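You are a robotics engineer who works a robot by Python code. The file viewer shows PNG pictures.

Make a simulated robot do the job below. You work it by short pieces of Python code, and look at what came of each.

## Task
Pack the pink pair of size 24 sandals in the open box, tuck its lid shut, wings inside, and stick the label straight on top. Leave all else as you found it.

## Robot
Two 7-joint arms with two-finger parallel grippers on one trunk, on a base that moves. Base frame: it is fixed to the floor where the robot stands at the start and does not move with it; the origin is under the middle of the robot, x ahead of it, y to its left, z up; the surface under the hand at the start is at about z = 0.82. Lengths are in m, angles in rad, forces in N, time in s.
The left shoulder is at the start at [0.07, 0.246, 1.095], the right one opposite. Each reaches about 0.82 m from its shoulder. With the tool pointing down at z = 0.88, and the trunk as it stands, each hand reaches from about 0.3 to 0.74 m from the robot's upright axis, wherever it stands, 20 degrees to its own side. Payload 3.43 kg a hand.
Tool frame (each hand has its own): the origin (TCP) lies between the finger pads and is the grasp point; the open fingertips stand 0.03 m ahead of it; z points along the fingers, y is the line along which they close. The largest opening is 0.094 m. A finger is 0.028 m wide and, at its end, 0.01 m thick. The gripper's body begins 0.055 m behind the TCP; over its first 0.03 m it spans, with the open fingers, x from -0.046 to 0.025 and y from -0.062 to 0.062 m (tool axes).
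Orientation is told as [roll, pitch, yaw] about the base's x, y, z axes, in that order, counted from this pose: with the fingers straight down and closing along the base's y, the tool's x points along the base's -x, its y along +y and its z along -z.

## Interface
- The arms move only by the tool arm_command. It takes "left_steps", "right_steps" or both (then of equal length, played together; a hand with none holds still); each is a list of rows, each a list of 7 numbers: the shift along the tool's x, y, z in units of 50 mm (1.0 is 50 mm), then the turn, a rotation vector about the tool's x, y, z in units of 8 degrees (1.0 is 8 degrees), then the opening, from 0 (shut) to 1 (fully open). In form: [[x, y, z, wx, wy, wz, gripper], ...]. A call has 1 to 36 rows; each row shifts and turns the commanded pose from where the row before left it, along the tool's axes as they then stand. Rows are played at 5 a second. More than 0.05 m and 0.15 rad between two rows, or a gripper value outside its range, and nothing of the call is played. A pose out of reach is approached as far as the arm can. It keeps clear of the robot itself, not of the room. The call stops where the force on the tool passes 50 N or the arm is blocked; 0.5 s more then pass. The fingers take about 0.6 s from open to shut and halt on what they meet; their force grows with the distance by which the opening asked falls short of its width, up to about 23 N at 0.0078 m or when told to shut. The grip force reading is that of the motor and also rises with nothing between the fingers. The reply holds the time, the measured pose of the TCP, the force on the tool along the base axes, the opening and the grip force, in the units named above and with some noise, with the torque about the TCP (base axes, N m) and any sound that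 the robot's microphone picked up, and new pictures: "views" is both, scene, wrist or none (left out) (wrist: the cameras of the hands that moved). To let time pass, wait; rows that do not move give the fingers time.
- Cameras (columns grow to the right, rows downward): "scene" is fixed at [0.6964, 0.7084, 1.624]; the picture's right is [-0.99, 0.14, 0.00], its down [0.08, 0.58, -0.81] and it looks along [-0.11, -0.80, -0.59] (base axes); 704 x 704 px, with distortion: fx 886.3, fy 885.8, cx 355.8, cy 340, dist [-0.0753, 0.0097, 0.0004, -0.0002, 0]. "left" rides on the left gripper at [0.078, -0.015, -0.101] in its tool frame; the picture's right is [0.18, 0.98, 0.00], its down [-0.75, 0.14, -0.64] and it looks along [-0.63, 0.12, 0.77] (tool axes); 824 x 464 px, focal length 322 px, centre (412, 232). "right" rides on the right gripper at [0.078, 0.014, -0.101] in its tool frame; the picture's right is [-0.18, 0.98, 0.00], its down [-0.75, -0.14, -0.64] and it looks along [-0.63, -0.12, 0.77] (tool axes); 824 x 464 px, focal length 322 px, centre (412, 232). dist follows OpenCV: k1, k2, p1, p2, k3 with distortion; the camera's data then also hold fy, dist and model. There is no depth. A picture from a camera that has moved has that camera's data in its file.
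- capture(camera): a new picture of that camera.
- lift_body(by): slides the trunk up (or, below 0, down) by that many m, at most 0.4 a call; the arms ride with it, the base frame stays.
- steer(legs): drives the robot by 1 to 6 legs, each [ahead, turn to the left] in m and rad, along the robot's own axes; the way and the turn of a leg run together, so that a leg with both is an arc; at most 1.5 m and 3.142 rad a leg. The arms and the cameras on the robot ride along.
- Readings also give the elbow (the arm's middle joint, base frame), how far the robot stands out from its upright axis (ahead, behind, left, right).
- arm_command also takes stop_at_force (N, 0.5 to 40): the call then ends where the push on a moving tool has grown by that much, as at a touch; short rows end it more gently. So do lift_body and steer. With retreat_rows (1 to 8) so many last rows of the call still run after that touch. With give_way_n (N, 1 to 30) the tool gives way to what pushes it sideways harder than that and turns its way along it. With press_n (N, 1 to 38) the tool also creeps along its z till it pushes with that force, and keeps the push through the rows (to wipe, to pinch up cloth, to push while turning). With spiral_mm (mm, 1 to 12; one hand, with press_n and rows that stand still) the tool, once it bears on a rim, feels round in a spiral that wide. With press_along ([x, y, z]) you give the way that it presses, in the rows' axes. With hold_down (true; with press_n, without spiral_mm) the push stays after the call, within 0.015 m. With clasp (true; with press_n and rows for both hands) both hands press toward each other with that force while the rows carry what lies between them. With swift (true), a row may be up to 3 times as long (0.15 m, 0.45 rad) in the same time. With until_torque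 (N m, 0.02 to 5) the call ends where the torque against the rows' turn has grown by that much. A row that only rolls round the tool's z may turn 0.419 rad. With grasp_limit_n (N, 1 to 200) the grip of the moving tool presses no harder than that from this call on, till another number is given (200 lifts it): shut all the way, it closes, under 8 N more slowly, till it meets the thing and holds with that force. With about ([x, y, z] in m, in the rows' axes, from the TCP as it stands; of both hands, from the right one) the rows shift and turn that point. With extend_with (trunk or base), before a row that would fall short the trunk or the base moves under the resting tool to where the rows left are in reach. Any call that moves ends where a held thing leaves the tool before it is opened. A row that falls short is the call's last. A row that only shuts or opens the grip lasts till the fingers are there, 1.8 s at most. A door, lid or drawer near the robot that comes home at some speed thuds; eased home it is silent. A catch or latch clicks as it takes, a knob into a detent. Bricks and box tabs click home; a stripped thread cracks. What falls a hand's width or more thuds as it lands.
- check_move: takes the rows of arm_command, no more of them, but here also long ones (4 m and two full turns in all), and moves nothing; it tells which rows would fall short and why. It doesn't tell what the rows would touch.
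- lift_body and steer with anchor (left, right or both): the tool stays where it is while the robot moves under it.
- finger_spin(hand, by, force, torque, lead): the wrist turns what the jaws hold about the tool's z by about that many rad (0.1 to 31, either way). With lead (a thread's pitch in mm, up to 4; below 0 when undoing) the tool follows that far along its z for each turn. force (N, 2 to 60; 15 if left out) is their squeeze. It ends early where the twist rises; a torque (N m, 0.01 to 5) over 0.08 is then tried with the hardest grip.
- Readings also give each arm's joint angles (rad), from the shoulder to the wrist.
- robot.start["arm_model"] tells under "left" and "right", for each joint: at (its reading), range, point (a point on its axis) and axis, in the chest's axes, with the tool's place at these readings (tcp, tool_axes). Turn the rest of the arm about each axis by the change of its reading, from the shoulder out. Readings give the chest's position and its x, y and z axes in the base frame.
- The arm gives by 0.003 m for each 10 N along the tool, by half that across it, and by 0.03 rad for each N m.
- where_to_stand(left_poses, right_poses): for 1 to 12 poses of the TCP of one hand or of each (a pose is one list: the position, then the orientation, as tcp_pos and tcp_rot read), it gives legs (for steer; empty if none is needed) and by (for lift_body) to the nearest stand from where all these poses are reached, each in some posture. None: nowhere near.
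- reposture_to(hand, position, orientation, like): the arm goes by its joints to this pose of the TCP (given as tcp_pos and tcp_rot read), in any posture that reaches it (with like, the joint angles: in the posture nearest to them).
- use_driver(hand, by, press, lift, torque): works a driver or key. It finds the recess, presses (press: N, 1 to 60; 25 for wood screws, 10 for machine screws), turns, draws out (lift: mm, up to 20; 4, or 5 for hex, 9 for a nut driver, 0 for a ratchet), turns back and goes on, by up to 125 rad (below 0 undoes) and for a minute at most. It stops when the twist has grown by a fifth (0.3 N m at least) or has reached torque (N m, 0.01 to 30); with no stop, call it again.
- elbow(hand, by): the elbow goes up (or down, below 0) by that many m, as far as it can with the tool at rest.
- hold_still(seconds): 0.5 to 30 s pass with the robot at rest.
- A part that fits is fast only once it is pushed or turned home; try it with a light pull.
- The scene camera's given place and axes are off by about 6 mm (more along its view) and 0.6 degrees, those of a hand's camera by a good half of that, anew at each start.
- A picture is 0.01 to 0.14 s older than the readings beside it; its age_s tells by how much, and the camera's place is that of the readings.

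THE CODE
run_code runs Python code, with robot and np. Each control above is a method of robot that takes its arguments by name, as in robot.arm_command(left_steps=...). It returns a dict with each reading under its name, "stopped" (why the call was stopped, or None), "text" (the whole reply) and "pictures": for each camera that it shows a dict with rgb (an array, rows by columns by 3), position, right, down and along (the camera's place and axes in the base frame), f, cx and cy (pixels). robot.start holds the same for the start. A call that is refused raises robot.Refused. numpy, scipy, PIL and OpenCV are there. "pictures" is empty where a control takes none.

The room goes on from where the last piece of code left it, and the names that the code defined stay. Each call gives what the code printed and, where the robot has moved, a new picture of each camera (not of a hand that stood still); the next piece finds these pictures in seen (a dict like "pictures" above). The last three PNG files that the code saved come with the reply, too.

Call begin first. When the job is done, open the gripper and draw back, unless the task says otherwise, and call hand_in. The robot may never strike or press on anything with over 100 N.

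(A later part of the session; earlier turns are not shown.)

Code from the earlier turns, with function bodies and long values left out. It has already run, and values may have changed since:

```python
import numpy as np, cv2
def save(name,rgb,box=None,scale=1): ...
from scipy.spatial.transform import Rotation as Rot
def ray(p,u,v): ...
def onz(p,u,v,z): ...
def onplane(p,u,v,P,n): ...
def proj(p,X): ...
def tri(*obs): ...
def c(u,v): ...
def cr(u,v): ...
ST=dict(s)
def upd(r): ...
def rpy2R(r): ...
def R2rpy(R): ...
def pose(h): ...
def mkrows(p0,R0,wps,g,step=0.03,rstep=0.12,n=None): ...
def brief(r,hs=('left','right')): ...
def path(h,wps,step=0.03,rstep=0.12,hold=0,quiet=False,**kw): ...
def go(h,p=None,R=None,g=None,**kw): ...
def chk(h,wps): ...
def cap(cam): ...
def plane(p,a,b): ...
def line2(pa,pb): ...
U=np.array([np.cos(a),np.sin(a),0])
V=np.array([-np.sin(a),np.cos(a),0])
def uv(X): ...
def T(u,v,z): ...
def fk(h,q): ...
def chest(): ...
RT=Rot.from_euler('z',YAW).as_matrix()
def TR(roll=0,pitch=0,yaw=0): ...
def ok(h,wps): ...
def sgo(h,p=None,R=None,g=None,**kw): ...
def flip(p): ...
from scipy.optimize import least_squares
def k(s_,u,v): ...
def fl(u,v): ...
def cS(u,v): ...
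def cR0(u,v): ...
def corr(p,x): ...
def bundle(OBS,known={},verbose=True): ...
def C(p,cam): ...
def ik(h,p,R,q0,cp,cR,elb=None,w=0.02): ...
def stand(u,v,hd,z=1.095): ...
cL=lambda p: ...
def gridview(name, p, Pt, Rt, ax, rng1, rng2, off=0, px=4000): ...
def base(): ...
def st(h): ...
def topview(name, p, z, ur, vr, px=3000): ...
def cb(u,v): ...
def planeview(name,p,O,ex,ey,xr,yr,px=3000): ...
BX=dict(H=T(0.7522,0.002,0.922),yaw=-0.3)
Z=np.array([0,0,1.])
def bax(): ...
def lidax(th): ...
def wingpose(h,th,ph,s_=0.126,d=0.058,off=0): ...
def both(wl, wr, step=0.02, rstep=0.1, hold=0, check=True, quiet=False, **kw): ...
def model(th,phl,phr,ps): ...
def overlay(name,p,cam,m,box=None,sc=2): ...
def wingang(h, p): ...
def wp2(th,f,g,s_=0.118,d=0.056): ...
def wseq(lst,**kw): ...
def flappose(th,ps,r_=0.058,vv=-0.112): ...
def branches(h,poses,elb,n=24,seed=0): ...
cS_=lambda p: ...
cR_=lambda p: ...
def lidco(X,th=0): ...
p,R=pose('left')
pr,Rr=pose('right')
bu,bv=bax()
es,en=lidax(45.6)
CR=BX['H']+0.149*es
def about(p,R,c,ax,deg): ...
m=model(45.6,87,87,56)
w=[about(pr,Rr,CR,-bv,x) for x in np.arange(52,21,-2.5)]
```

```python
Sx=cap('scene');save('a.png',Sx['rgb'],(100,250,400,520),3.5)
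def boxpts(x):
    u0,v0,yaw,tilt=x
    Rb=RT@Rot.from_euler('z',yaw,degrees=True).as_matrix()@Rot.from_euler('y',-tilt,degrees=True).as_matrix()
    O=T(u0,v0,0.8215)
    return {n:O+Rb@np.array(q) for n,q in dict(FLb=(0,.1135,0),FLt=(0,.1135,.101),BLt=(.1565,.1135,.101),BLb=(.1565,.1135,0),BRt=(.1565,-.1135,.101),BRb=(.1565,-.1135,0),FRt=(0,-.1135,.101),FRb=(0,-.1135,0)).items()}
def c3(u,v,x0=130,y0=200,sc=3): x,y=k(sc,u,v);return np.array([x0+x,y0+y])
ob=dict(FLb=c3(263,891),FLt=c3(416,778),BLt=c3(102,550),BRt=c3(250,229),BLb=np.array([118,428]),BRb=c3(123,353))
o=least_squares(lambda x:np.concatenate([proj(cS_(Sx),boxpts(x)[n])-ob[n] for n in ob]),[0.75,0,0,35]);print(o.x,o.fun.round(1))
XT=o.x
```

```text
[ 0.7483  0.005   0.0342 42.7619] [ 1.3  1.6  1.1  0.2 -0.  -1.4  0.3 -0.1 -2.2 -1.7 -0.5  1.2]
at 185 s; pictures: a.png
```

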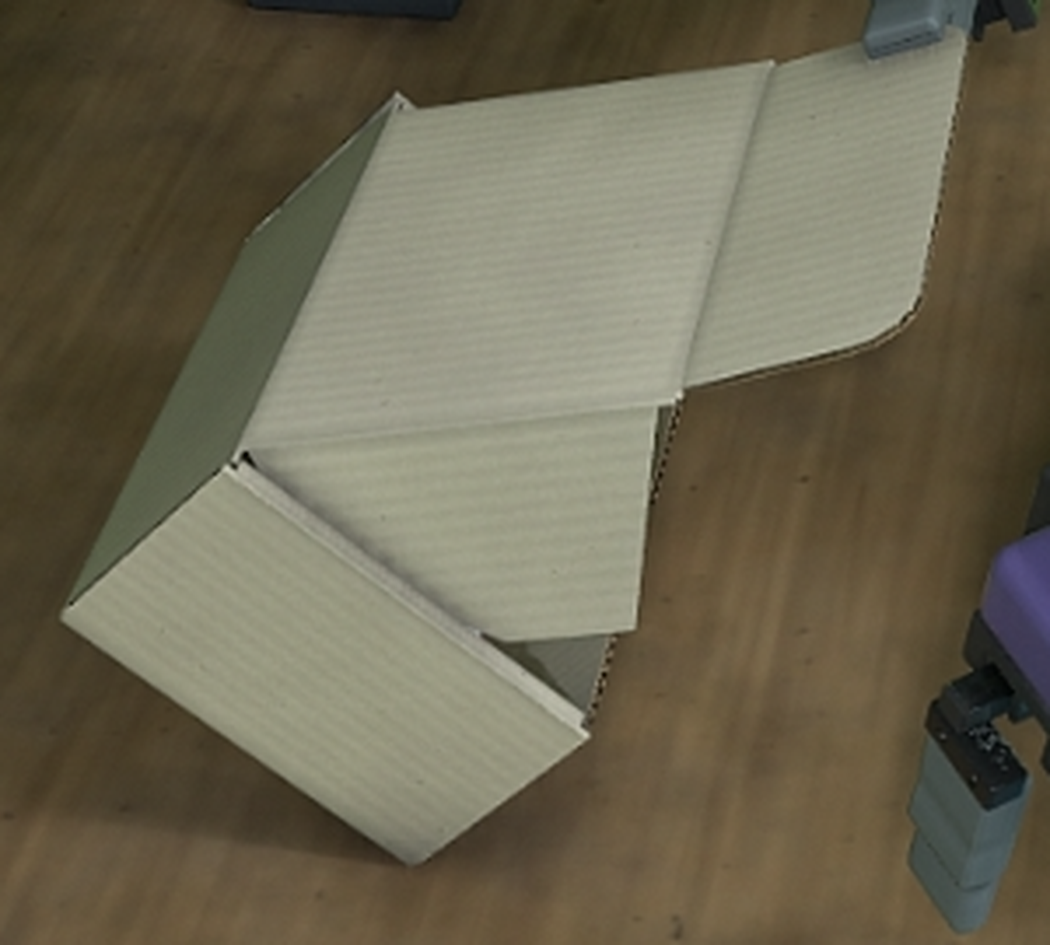

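```python
p1,R1_=pose('right');E=T(XT[0],0,0.8205);CR1=CR.copy()
def down(x):
    p_,R_=about(p1,R1_,CR1,-V,9*x/42.8)
    return about(p_,R_,E,V,x)
w=[down(x) for x in np.arange(2,35,2)]
if ok('right',w): path('right',w,hold=3);st('right')
```

```text
t=189.0 stop=None | right: p=[0.6928, -0.2932, 1.0916] r=[1.569, 0.851, -0.263] F=[0.8, 0.2, -0.9] w=0.0019 gf=22.7 | right joints allow a turn about the tool's z of: [2.094, -4.712]
right uvz [ 0.7445 -0.1078  1.0916] rpy [89.9 48.8 -0.4] elbow [ 0.433  -0.4165  1.1503] q [1.876, 0.719, 1.075, 1.271, 0.778, -1.328, 1.002] w 0.0019
at 189 s; pictures: scene, right
```

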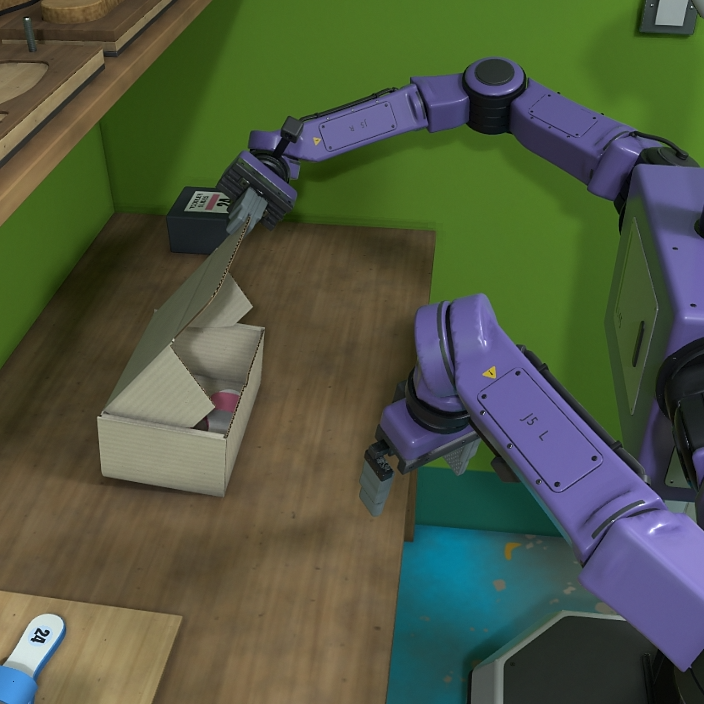

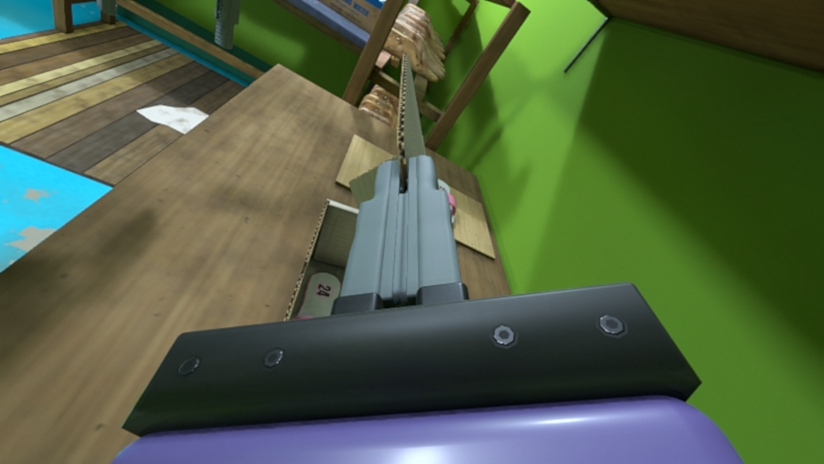

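```python
w=[down(x) for x in (36,38,39.5,41,42)]
if ok('right',w): path('right',w,hold=3);st('right')
Sx=cap('scene');save('a.png',Sx['rgb'],(70,220,300,520),4)
```

```text
t=190.7 stop=None | right: p=[0.724, -0.3012, 1.0903] r=[1.576, 0.952, -0.266] F=[-0.1, -0.5, 0.2] w=0.0019 gf=23.0 | right joints allow a turn about the tool's z of: [1.92, -4.712]
right uvz [ 0.7767 -0.1076  1.0903] rpy [90.3 54.5 -0.5] elbow [ 0.4535 -0.3875  1.1419] q [1.813, 0.595, 1.089, 1.044, 0.838, -1.438, 1.164] w 0.0019
at 191 s; pictures: scene, right, a.png
```

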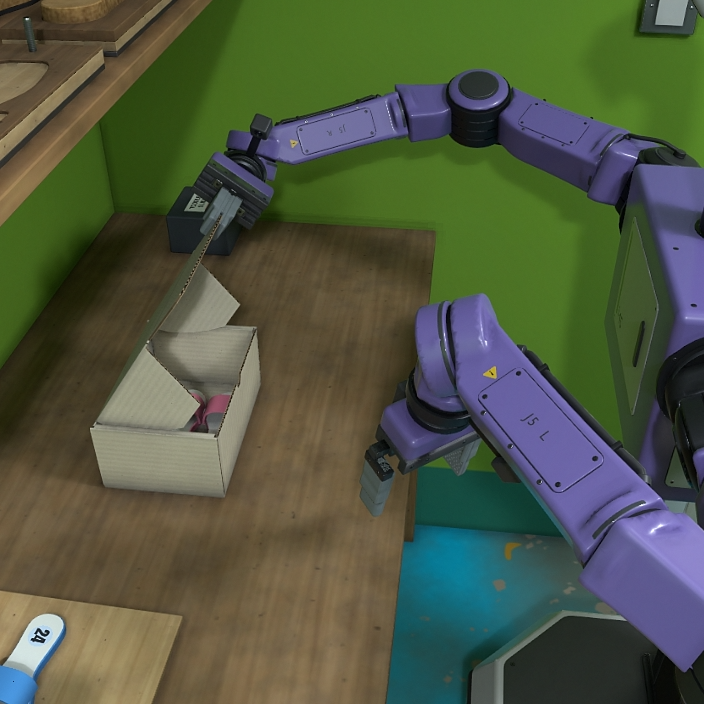

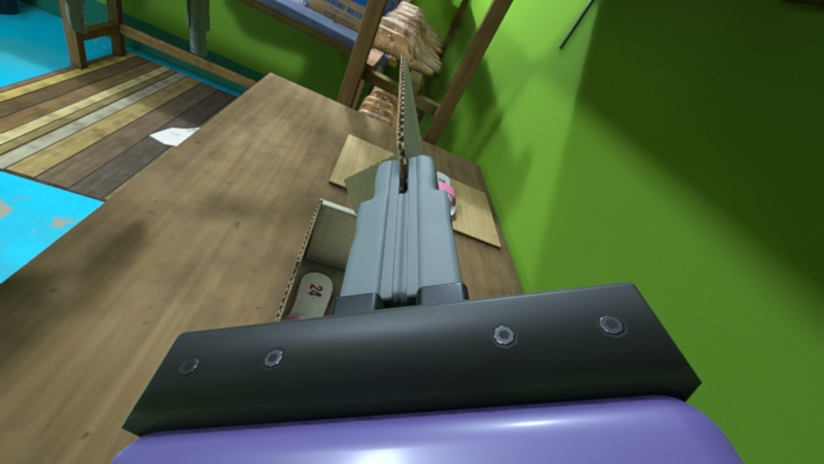

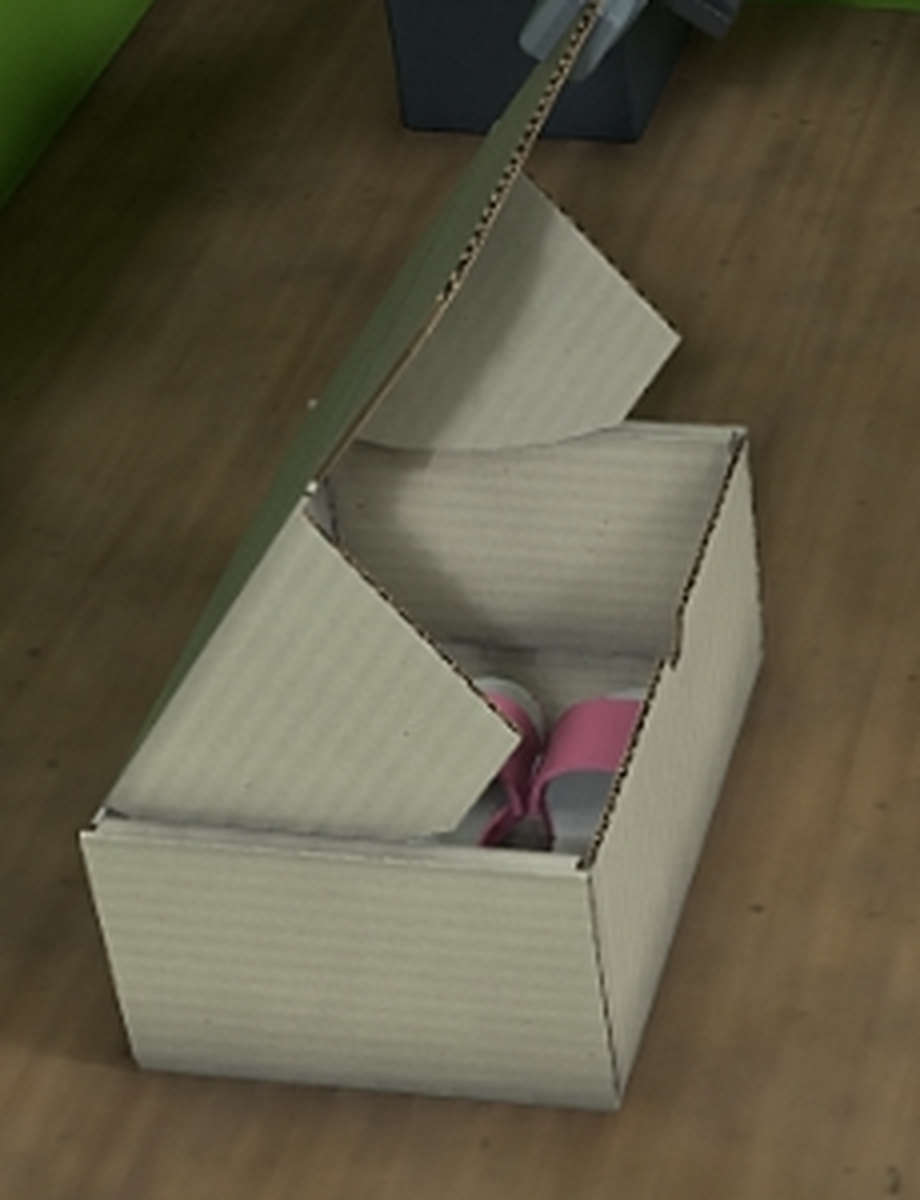

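```python
def c4(u,v): return c3(u,v,70,220,4)
ob=dict(FLb=c4(620,1108),FLt=c4(589,874),BLt=c4(80,833),BRt=c4(310,401),BLb=c4(137,1067),FRt=c4(746,428),FRb=c4(763,652))
o=least_squares(lambda x:np.concatenate([proj(cS_(Sx),boxpts(x)[n])-ob[n] for n in ob]),[0.75,0,0,0]);print(o.x,o.fun.round(1))
XT=o.x
def setbox(x):
    BX['yaw']=x[2];bu,bv=bax();BX['H']=T(x[0],x[1],0.9215)+0.155*bu
setbox(XT)
w=[(T(0.58,0.10,1.0),TR(0,-20,-20),0.66),(T(0.68,-0.015,0.99),TR(0,-22,0))]
if ok('left',w): path('left',w,step=0.02,hold=3);st('left')
Li=cap('left');overlay('a.png',Li,'left',model(55.5,87,87,0),(100,0,724,330),2)
```

```text
[ 0.7415  0.0027  0.3247 -0.192 ] [ 0.3  0.9  0.1 -1.3 -0.3 -1.1 -0.8 -0.2  0.1  0.6  0.  -0.1  0.6  1.2]
t=194.6 stop=None | left: p=[0.655, -0.1878, 0.9903] r=[-0.002, -0.387, -0.256] F=[0.5, -0.4, 0.5] w=0.0622 gf=0.1 | left joints allow a turn about the tool's z of: [4.887, -1.92]
left uvz [ 0.6812 -0.0154  0.9903] rpy [ -0.1 -22.2   0. ] elbow [0.4386 0.251  1.2786] q [2.323, 0.094, 0.929, 1.581, -0.82, -1.183, 1.578] w 0.0622
at 195 s; pictures: scene, left, a.png
```

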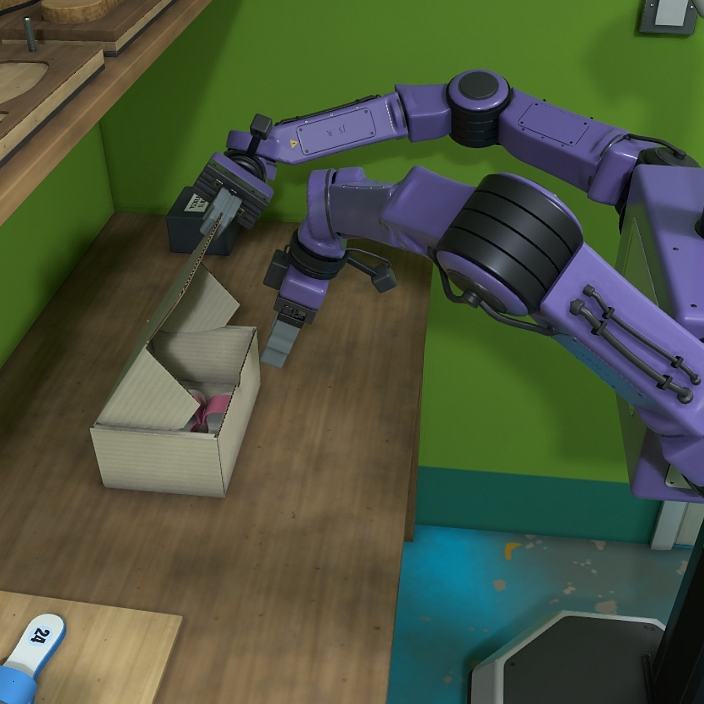

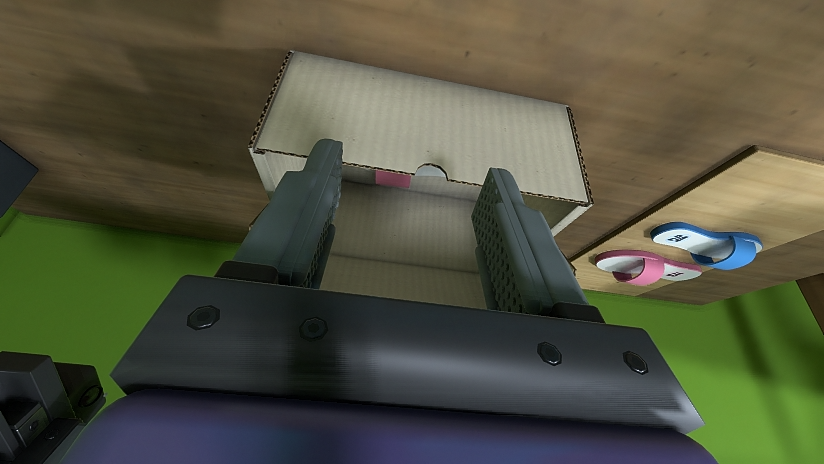

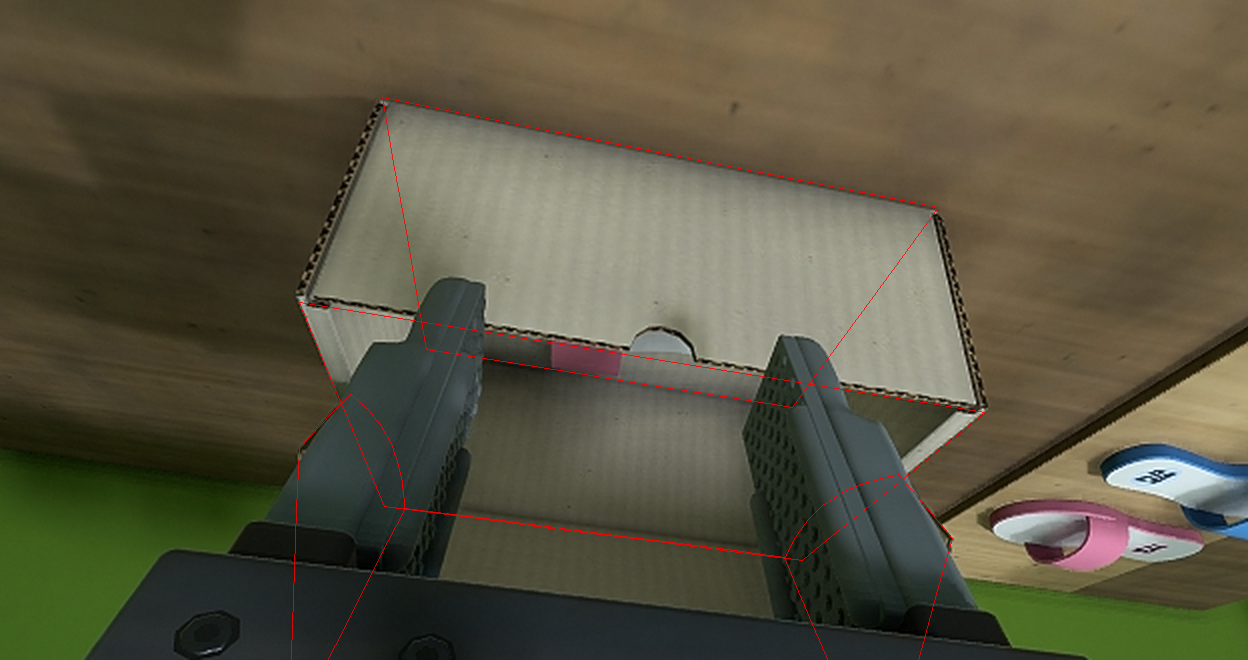

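```python
Rh=TR(0,-22,0)
path('left',[(T(0.749,-0.017,0.966),Rh)],step=0.015)
r=path('left',[(T(0.768,-0.017,0.918),Rh)],step=0.008,stop_at_force=3);st('left')
if not r['stopped']:
    go('left',T(0.7615,-0.017,0.918),Rh,step=0.003)
    pl,Rl_=pose('left');pr,Rr=pose('right')
    both([(pl-0.04*U,None,None)],[(pr-0.04*U,None,None)],step=0.005,hold=2)
    BX['H']=BX['H']-0.04*U
    overlay('a.png',cap('scene'),'scene',model(55.5,87,87,0),(80,200,380,530),3)
```

```text
t=196.1 stop=None | left: p=[0.7206, -0.2057, 0.9669] r=[0.0, -0.384, -0.259] F=[-0.5, -0.1, -1.5] w=0.0622 gf=0.0 | left joints allow a turn about the tool's z of: [4.712, -1.92]
t=198.7 stop=None | left: p=[0.7376, -0.2123, 0.9176] r=[0.007, -0.384, -0.26] F=[-0.9, 0.1, 0.0] w=0.0622 gf=0.0 | left joints allow a turn about the tool's z of: [4.538, -1.92]
left uvz [ 0.7673 -0.0182  0.9176] rpy [  0.4 -22.   -0.2] elbow [0.4843 0.2149 1.201 ] q [2.023, -0.031, 0.869, 1.175, -0.88, -1.143, 1.386] w 0.0622
t=199.6 stop=None | left: p=[0.7331, -0.2096, 0.9186] r=[-0.001, -0.386, -0.248] F=[-0.5, -0.2, 0.5] w=0.0622 gf=0.0 | left joints allow a turn about the tool's z of: [4.538, -1.92]
stop None []
left uvz [ 0.7232 -0.0165  0.9181] rpy [ -0.1 -22.2   0.5] elbow [0.471  0.2279 1.2306] q [2.135, 0.017, 0.853, 1.422, -0.937, -1.077, 1.532] w 0.0622
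   F [0.7992 0.1063 0.    ] M [0.0265 0.0173 0.02  ] gf 0.1
right uvz [ 0.7388 -0.1078  1.0903] rpy [90.2 54.4 -0.1] elbow [ 0.428  -0.4178  1.1529] q [1.892, 0.733, 1.054, 1.304, 0.791, -1.316, 1.079] w 0.0019
   F [-0.1379 -0.6565 -0.6   ] M [-0.0596 -0.088  -0.05  ] gf 22.9
at 202 s; pictures: scene, right, left, a.png
```

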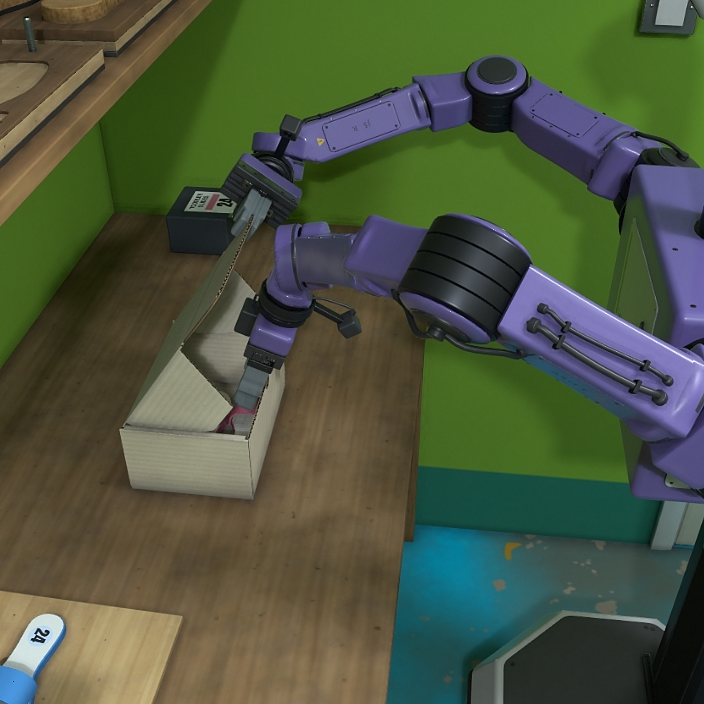

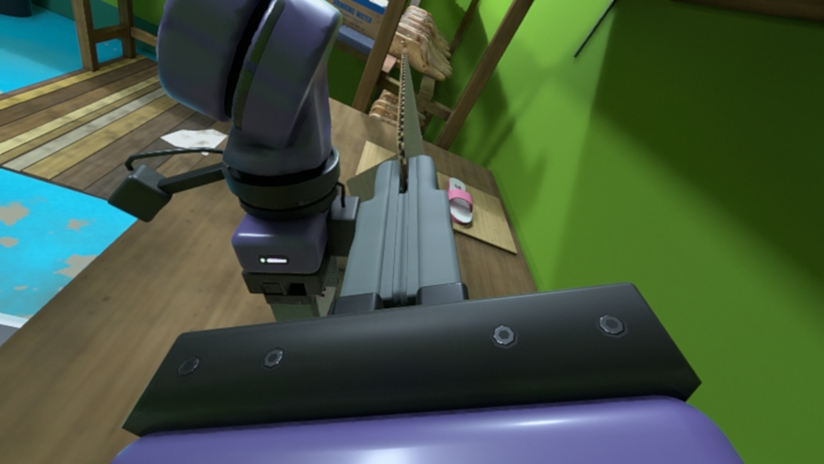

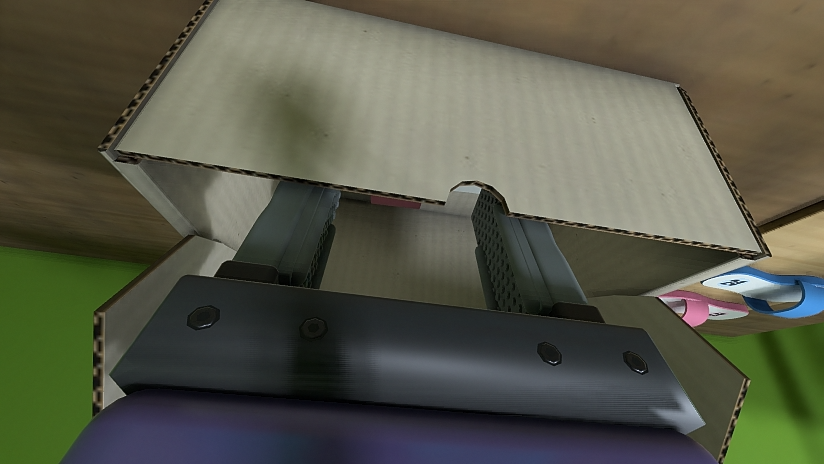

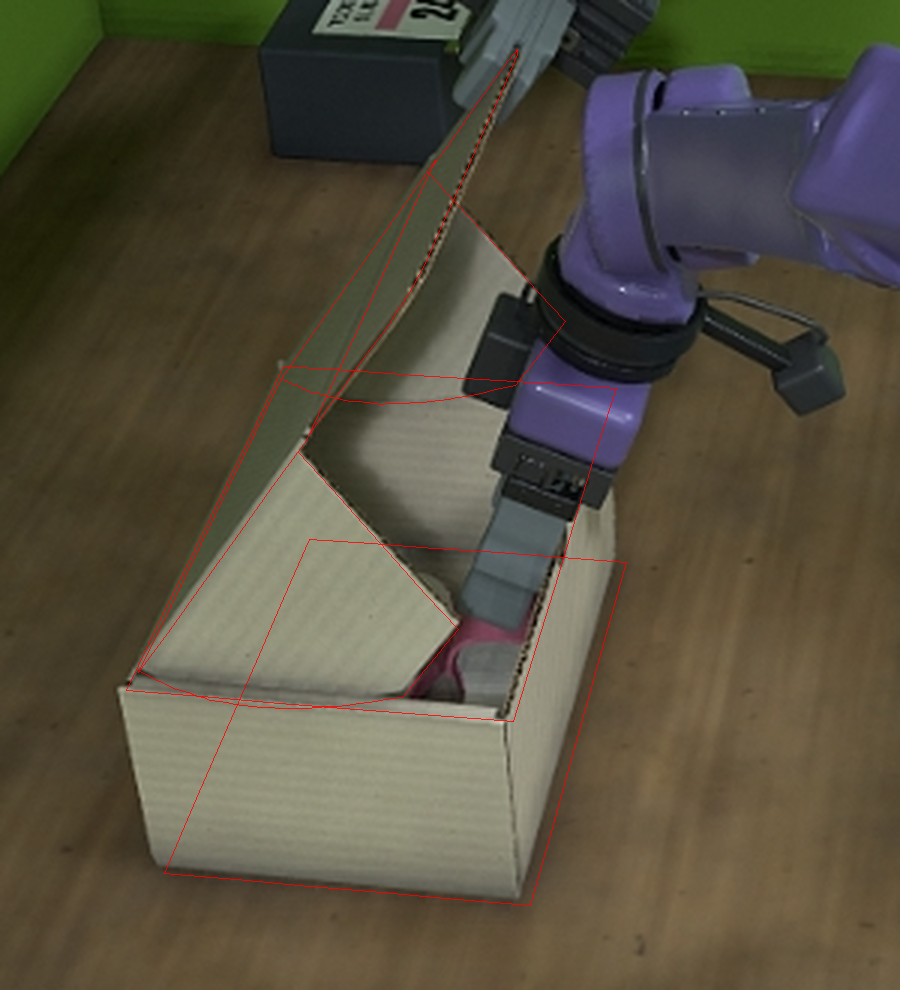

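```python
pl,Rl_=pose('left');pr,Rr=pose('right')
both([(pl-0.10*U,None,None)],[(pr-0.10*U,None,None)],step=0.007,hold=2)
BX['H']=BX['H']-0.097*U
Sx=cap('scene')
overlay('a.png',Sx,'scene',model(55.5,87,87,0),(160,200,460,530),3)
```

```text
stop None []
left uvz [ 0.6218 -0.0161  0.9187] rpy [ -0.1 -22.2   0.5] elbow [0.4362 0.235  1.2829] q [2.347, 0.04, 0.853, 1.831, -1.018, -0.979, 1.812] w 0.0622
   F [ 0.2188 -0.046  -0.1   ] M [-0.0193 -0.0051  0.    ] gf 0.1
right uvz [ 0.6372 -0.1081  1.0897] rpy [90.1 54.4 -0.1] elbow [ 0.3609 -0.4796  1.1574] q [2.061, 1.026, 0.97, 1.812, 0.667, -1.066, 0.955] w 0.0019
   F [-0.0555  0.6057  0.2   ] M [-0.0168 -0.0147 -0.03  ] gf 23.1
at 205 s; pictures: scene, right, left, a.png
```

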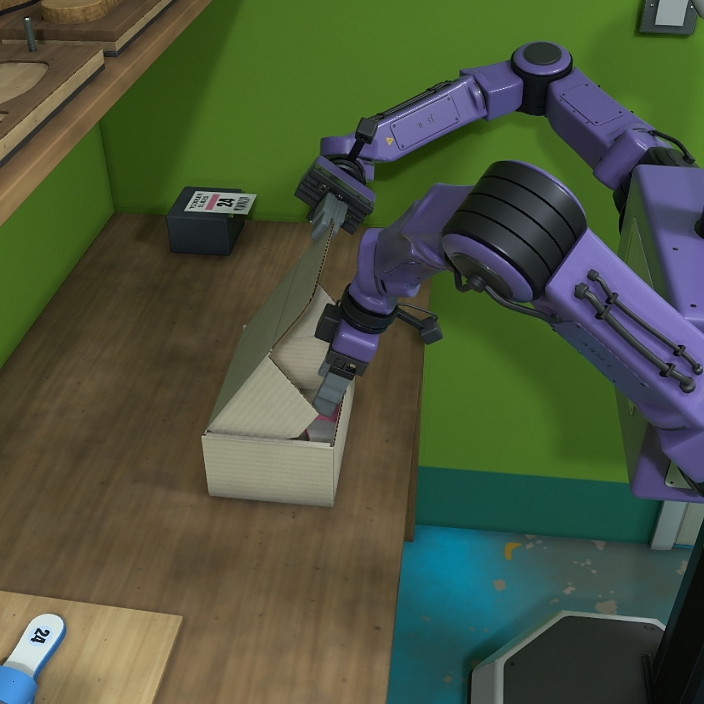

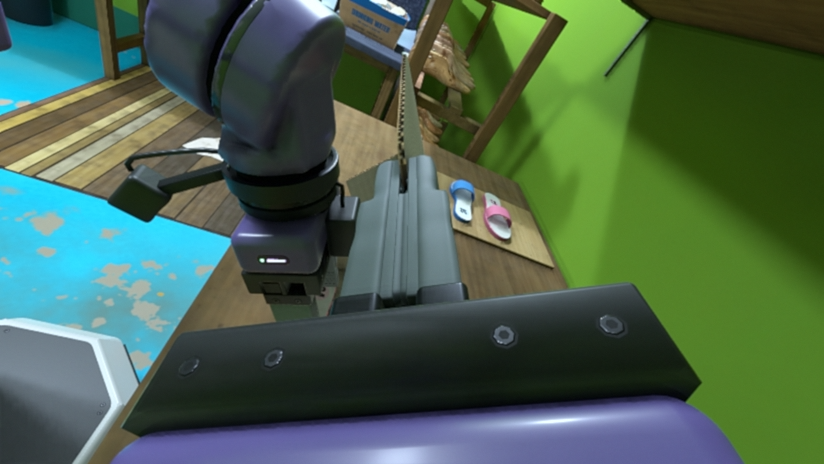

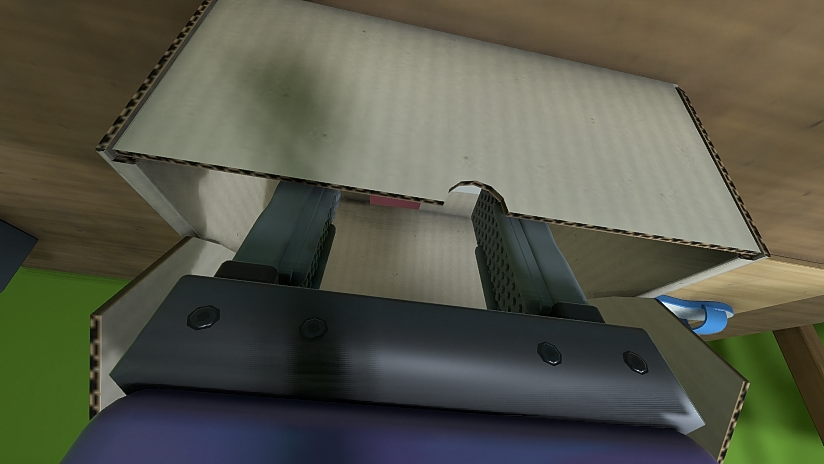

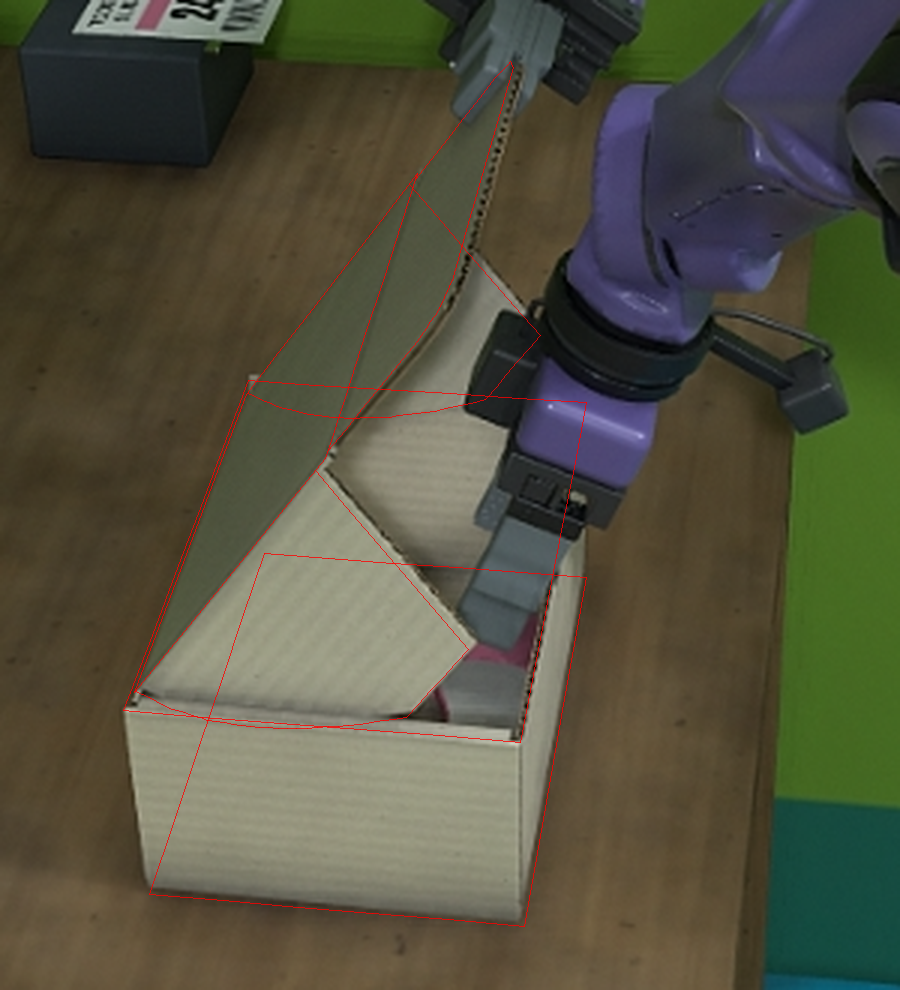

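```python
Lx=cap('left')
print([uv(onplane(cL(Lx),x,y,T(0.705,0,0),U)) for x,y in((370,205),(419,209))])
Rh=TR(0,-18,0);tip=T(0.649,-0.019,0.851);Pg=tip-0.03*Rh[:,2]
path('left',[(Pg-0.04*Rh[:,2],Rh)],step=0.005)
r=path('left',[(Pg,Rh)],step=0.006,stop_at_force=2.5,hold=0);st('left')
save('a.png',cap('scene')['rgb'],(260,340,380,470),7)
```

```text
[array([ 0.705 , -0.0338,  0.8605]), array([0.705 , 0.0001, 0.8575])]
t=206.1 stop=None | left: p=[0.6028, -0.1767, 0.9154] r=[-0.005, -0.307, -0.255] F=[1.3, -0.3, 0.7] w=0.0622 gf=0.1 | left joints allow a turn about the tool's z of: [5.061, -1.745]
t=208.1 stop=None | left: p=[0.6133, -0.1807, 0.8814] r=[0.004, -0.315, -0.258] F=[-0.7, 0.4, 0.2] w=0.0622 gf=0.1 | left joints allow a turn about the tool's z of: [4.887, -1.571]
left uvz [ 0.6391 -0.0192  0.8814] rpy [  0.2 -18.   -0.1] elbow [0.4598 0.2299 1.2494] q [2.211, 0.017, 0.833, 1.707, -0.993, -0.984, 1.716] w 0.0622
at 208 s; pictures: scene, left, a.png
```

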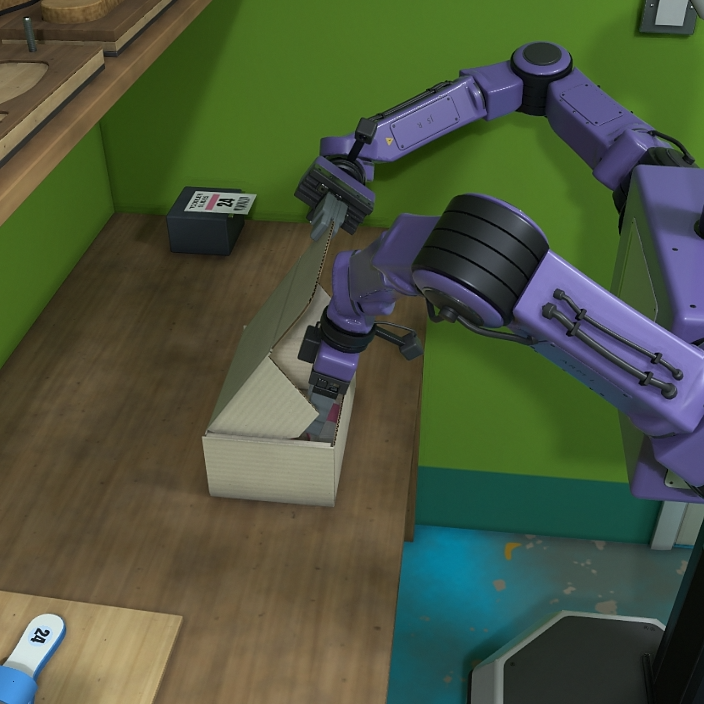

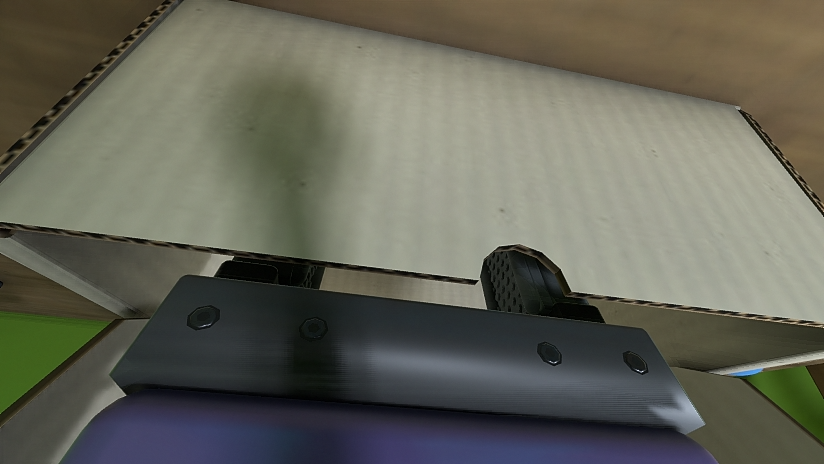

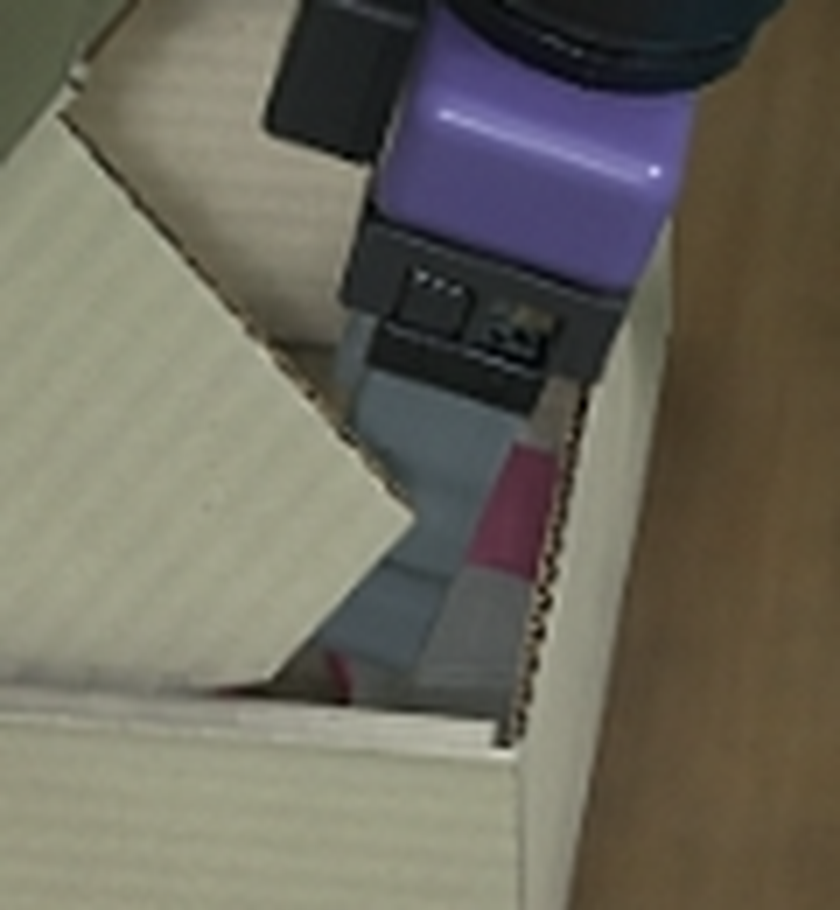

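```python
r=go('left',None,None,g=0.0,hold=4,grasp_limit_n=10)
if 0.028<ST['left_grip_width']<0.04:
    p,R=pose('left')
    go('left',p+0.017*U+0.0005*Z,R,step=0.003,hold=1)
    go('left',None,None,g=0.6,hold=3)
    p,R=pose('left')
    path('left',[(p-0.03*R[:,2]-0.004*U,R),(p-0.095*R[:,2]-0.006*U,R),(T(0.59,-0.015,0.99),TR(0,-10,0),0.9)],step=0.012,hold=2);st('left')
save('a.png',cap('scene')['rgb'],(190,260,400,520),4)
```

```text
t=210.8 stop=None | left: p=[0.6132, -0.1812, 0.8809] r=[0.006, -0.314, -0.258] F=[-0.3, 0.3, 0.3] w=0.0338 gf=8.8 | left joints allow a turn about the tool's z of: [4.887, -1.571]
t=212.4 stop=None | left: p=[0.6304, -0.1852, 0.8815] r=[0.005, -0.312, -0.26] F=[-0.4, -0.2, 0.2] w=0.0339 gf=9.3 | left joints allow a turn about the tool's z of: [4.887, -1.571]
t=213.6 stop=None | left: p=[0.6313, -0.1862, 0.8817] r=[0.007, -0.321, -0.26] F=[0.1, 0.0, 0.7] w=0.0566 gf=0.0 | left joints allow a turn about the tool's z of: [4.887, -1.571]
t=216.7 stop=None | left: p=[0.5662, -0.164, 0.99] r=[-0.007, -0.177, -0.255] F=[0.4, 0.7, 0.1] w=0.0848 gf=0.0 | left joints allow a turn about the tool's z of: [5.585, -2.094] | the left wrist leant on something, up to 4 N
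left uvz [ 0.5893 -0.015   0.99  ] rpy [ -0.4 -10.1   0.1] elbow [0.4235 0.2727 1.2938] q [2.398, 0.169, 0.997, 1.785, -0.602, -1.274, 1.635] w 0.0848
at 217 s; pictures: scene, left, a.png
```

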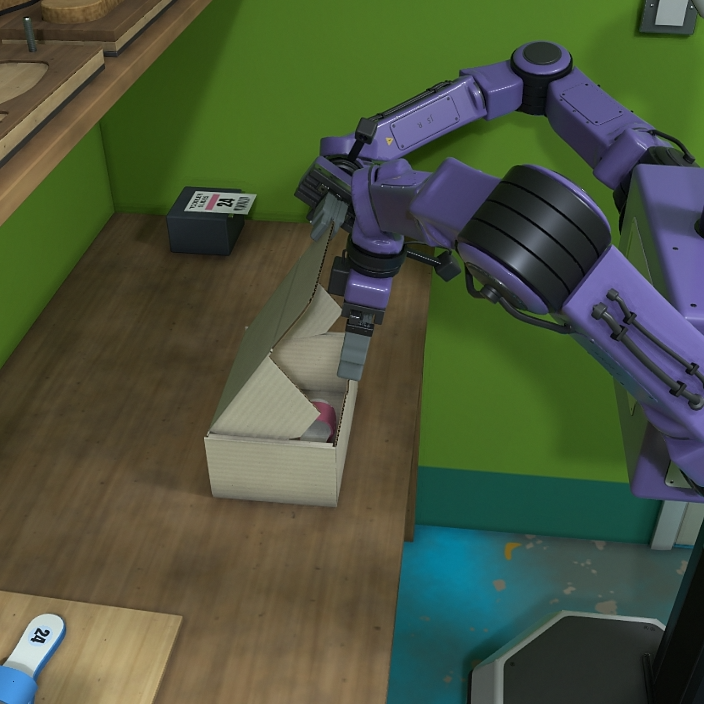

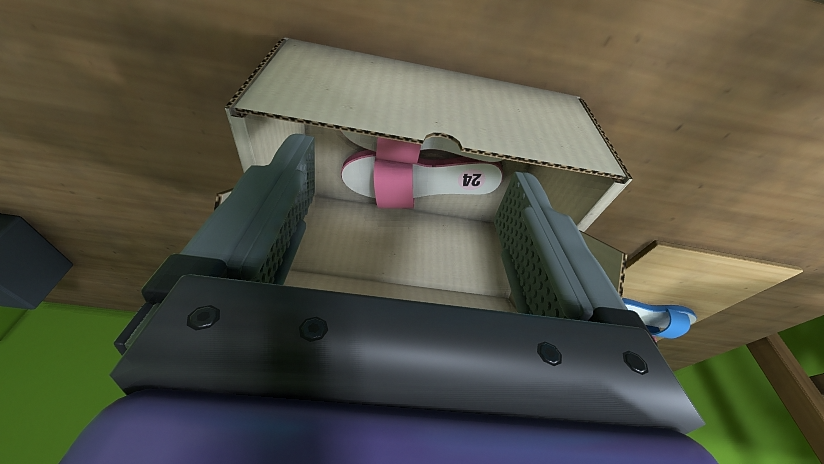

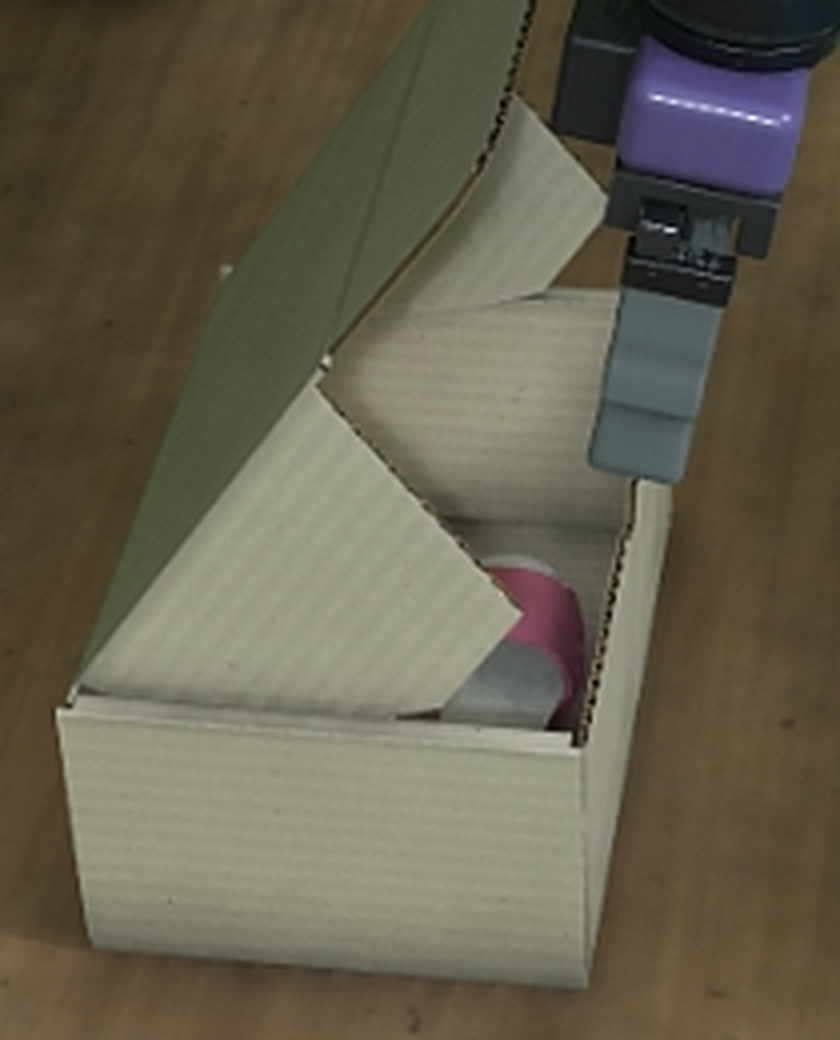

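```python
Sx=cap('scene');Lx=cap('left')
def c4(u,v): return c3(u,v,190,260,4)
def fitbox(obs,x0=[0.6,0,0]):
    def f(x): 
        P=boxpts([*x,0]);return np.concatenate([proj(p_,P[n])-np.array(q) for p_,n,q in obs])
    o=least_squares(f,x0);print(o.x,o.fun.round(1));setbox(o.x);return o.x
XT=fitbox([(cS_(Sx),n,q) for n,q in dict(FLb=c4(587,988),FLt=c4(583,749),BLt=c4(56,711),BLb=c4(92,946),BRt=c4(221,267)).items()]+[(cL(Lx),n,q) for n,q in dict(FRb=(286,38),FLb=(581,96),FRt=(225,107),FLt=(632,179)).items()])
crel=R1_.T@(CR1-p1)
def crease():
    p,R=pose('right');return p+R@crel
print(lidco(crease()),uv(BX['H']))
def stoppose(th,s_,gap=0.0,vv=0.05):
    bu,bv=bax();es,en=lidax(th);c_=BX['H']+s_*es-(0.0015+gap)*en+vv*bv
    R=RT@Rot.from_euler('z',BX['yaw'],degrees=True).as_matrix()@rpy2R([0,0,-np.pi/2])
    return c_+0.009*bu+0.029*Z,R
ps,Rs=stoppose(55,0.075)
print(uv(ps))
w=[(T(0.57,0.12,1.0),TR(0,0,-20),0.0),(T(0.62,0.24,1.03),TR(0,0,-60)),(T(0.75,0.22,1.035),Rs),(ps+0.015*Z+0.015*U,Rs)]
if ok('left',w): path('left',w,step=0.02,hold=2);st('left')
```

```text
[0.6006 0.0024 0.2122] [ 0.9  0.8  0.8 -0.4  0.4 -1.5 -0.2  0.4  0.5 -0.5 -1.2 -2.5 -0.5 -0.9
  1.9  2.3 -0.5  0.8]
{'v': np.float64(-0.0016), 'rad': np.float64(0.1492), 'ang': np.float64(54.6)} [0.7556 0.003  0.9215]
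[0.7226 0.0529 1.0128]
t=223.4 stop=None | left: p=[0.7268, -0.1356, 1.026] r=[-0.003, 0.006, -1.821] F=[0.1, 0.9, 0.2] w=0.0 gf=15.7 | left joints allow a turn about the tool's z of: [3.491, -3.665]
left uvz [0.7374 0.0533 1.026 ] rpy [ -0.2   0.3 -89.6] elbow [0.482  0.2706 1.2006] q [1.991, 0.175, 1.225, 1.019, -0.461, -1.925, -0.154] w 0.0
at 223 s; pictures: scene, left
```

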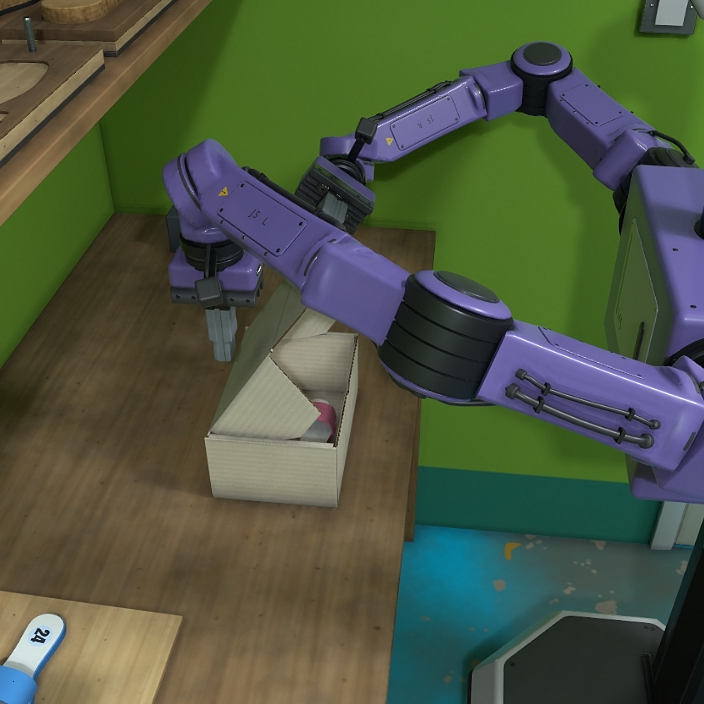

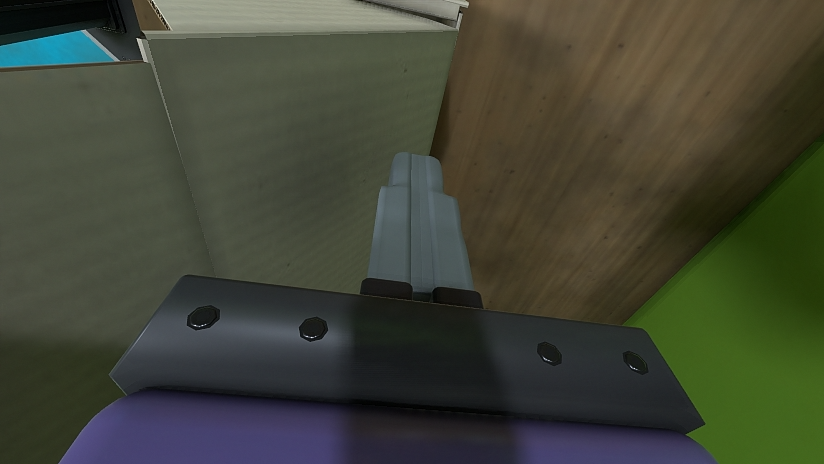

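```python
r=go('left',*stoppose(54.6,0.075,0.0),step=0.003,stop_at_force=2);st('left')
p2,R2=pose('right');CR2=crease();bu,bv=bax()
w=[about(p2,R2,CR2,-bv,x) for x in np.arange(4,33,4)]
if ok('right',w): path('right',w,hold=3);st('right')
print(uv(ST['left_force']),uv(ST['right_force']),uv(ST['right_moment']))
overlay('a.png',cap('scene'),'scene',model(54.6,87,87,32),(160,200,460,530),3)
```

```text
t=225.2 stop=None | left: p=[0.7119, -0.1317, 1.0127] r=[0.0, -0.002, -1.831] F=[0.2, 0.3, 0.3] w=0.0 gf=14.9 | left joints allow a turn about the tool's z of: [3.491, -3.665]
left uvz [0.722  0.0533 1.0127] rpy [  0.   -0.1 -90.2] elbow [0.4818 0.2849 1.2013] q [2.0, 0.23, 1.218, 1.147, -0.499, -1.854, -0.14] w 0.0
t=227.5 stop=None | right: p=[0.5698, -0.2608, 1.066] r=[1.585, 0.401, -0.247] F=[-1.9, -0.5, -1.1] w=0.0022 gf=22.8 | right joints allow a turn about the tool's z of: [2.967, -4.014]
right uvz [ 0.6173 -0.1077  1.066 ] rpy [90.8 23.   0.5] elbow [ 0.3554 -0.4918  1.1366] q [1.955, 1.101, 1.042, 1.89, 0.59, -1.028, 0.372] w 0.0022
[2.3167 1.0213 1.    ] [-1.7109 -0.9658 -1.1   ] [-0.0883  0.2973  0.23  ]
at 228 s; pictures: scene, right, left, a.png
```

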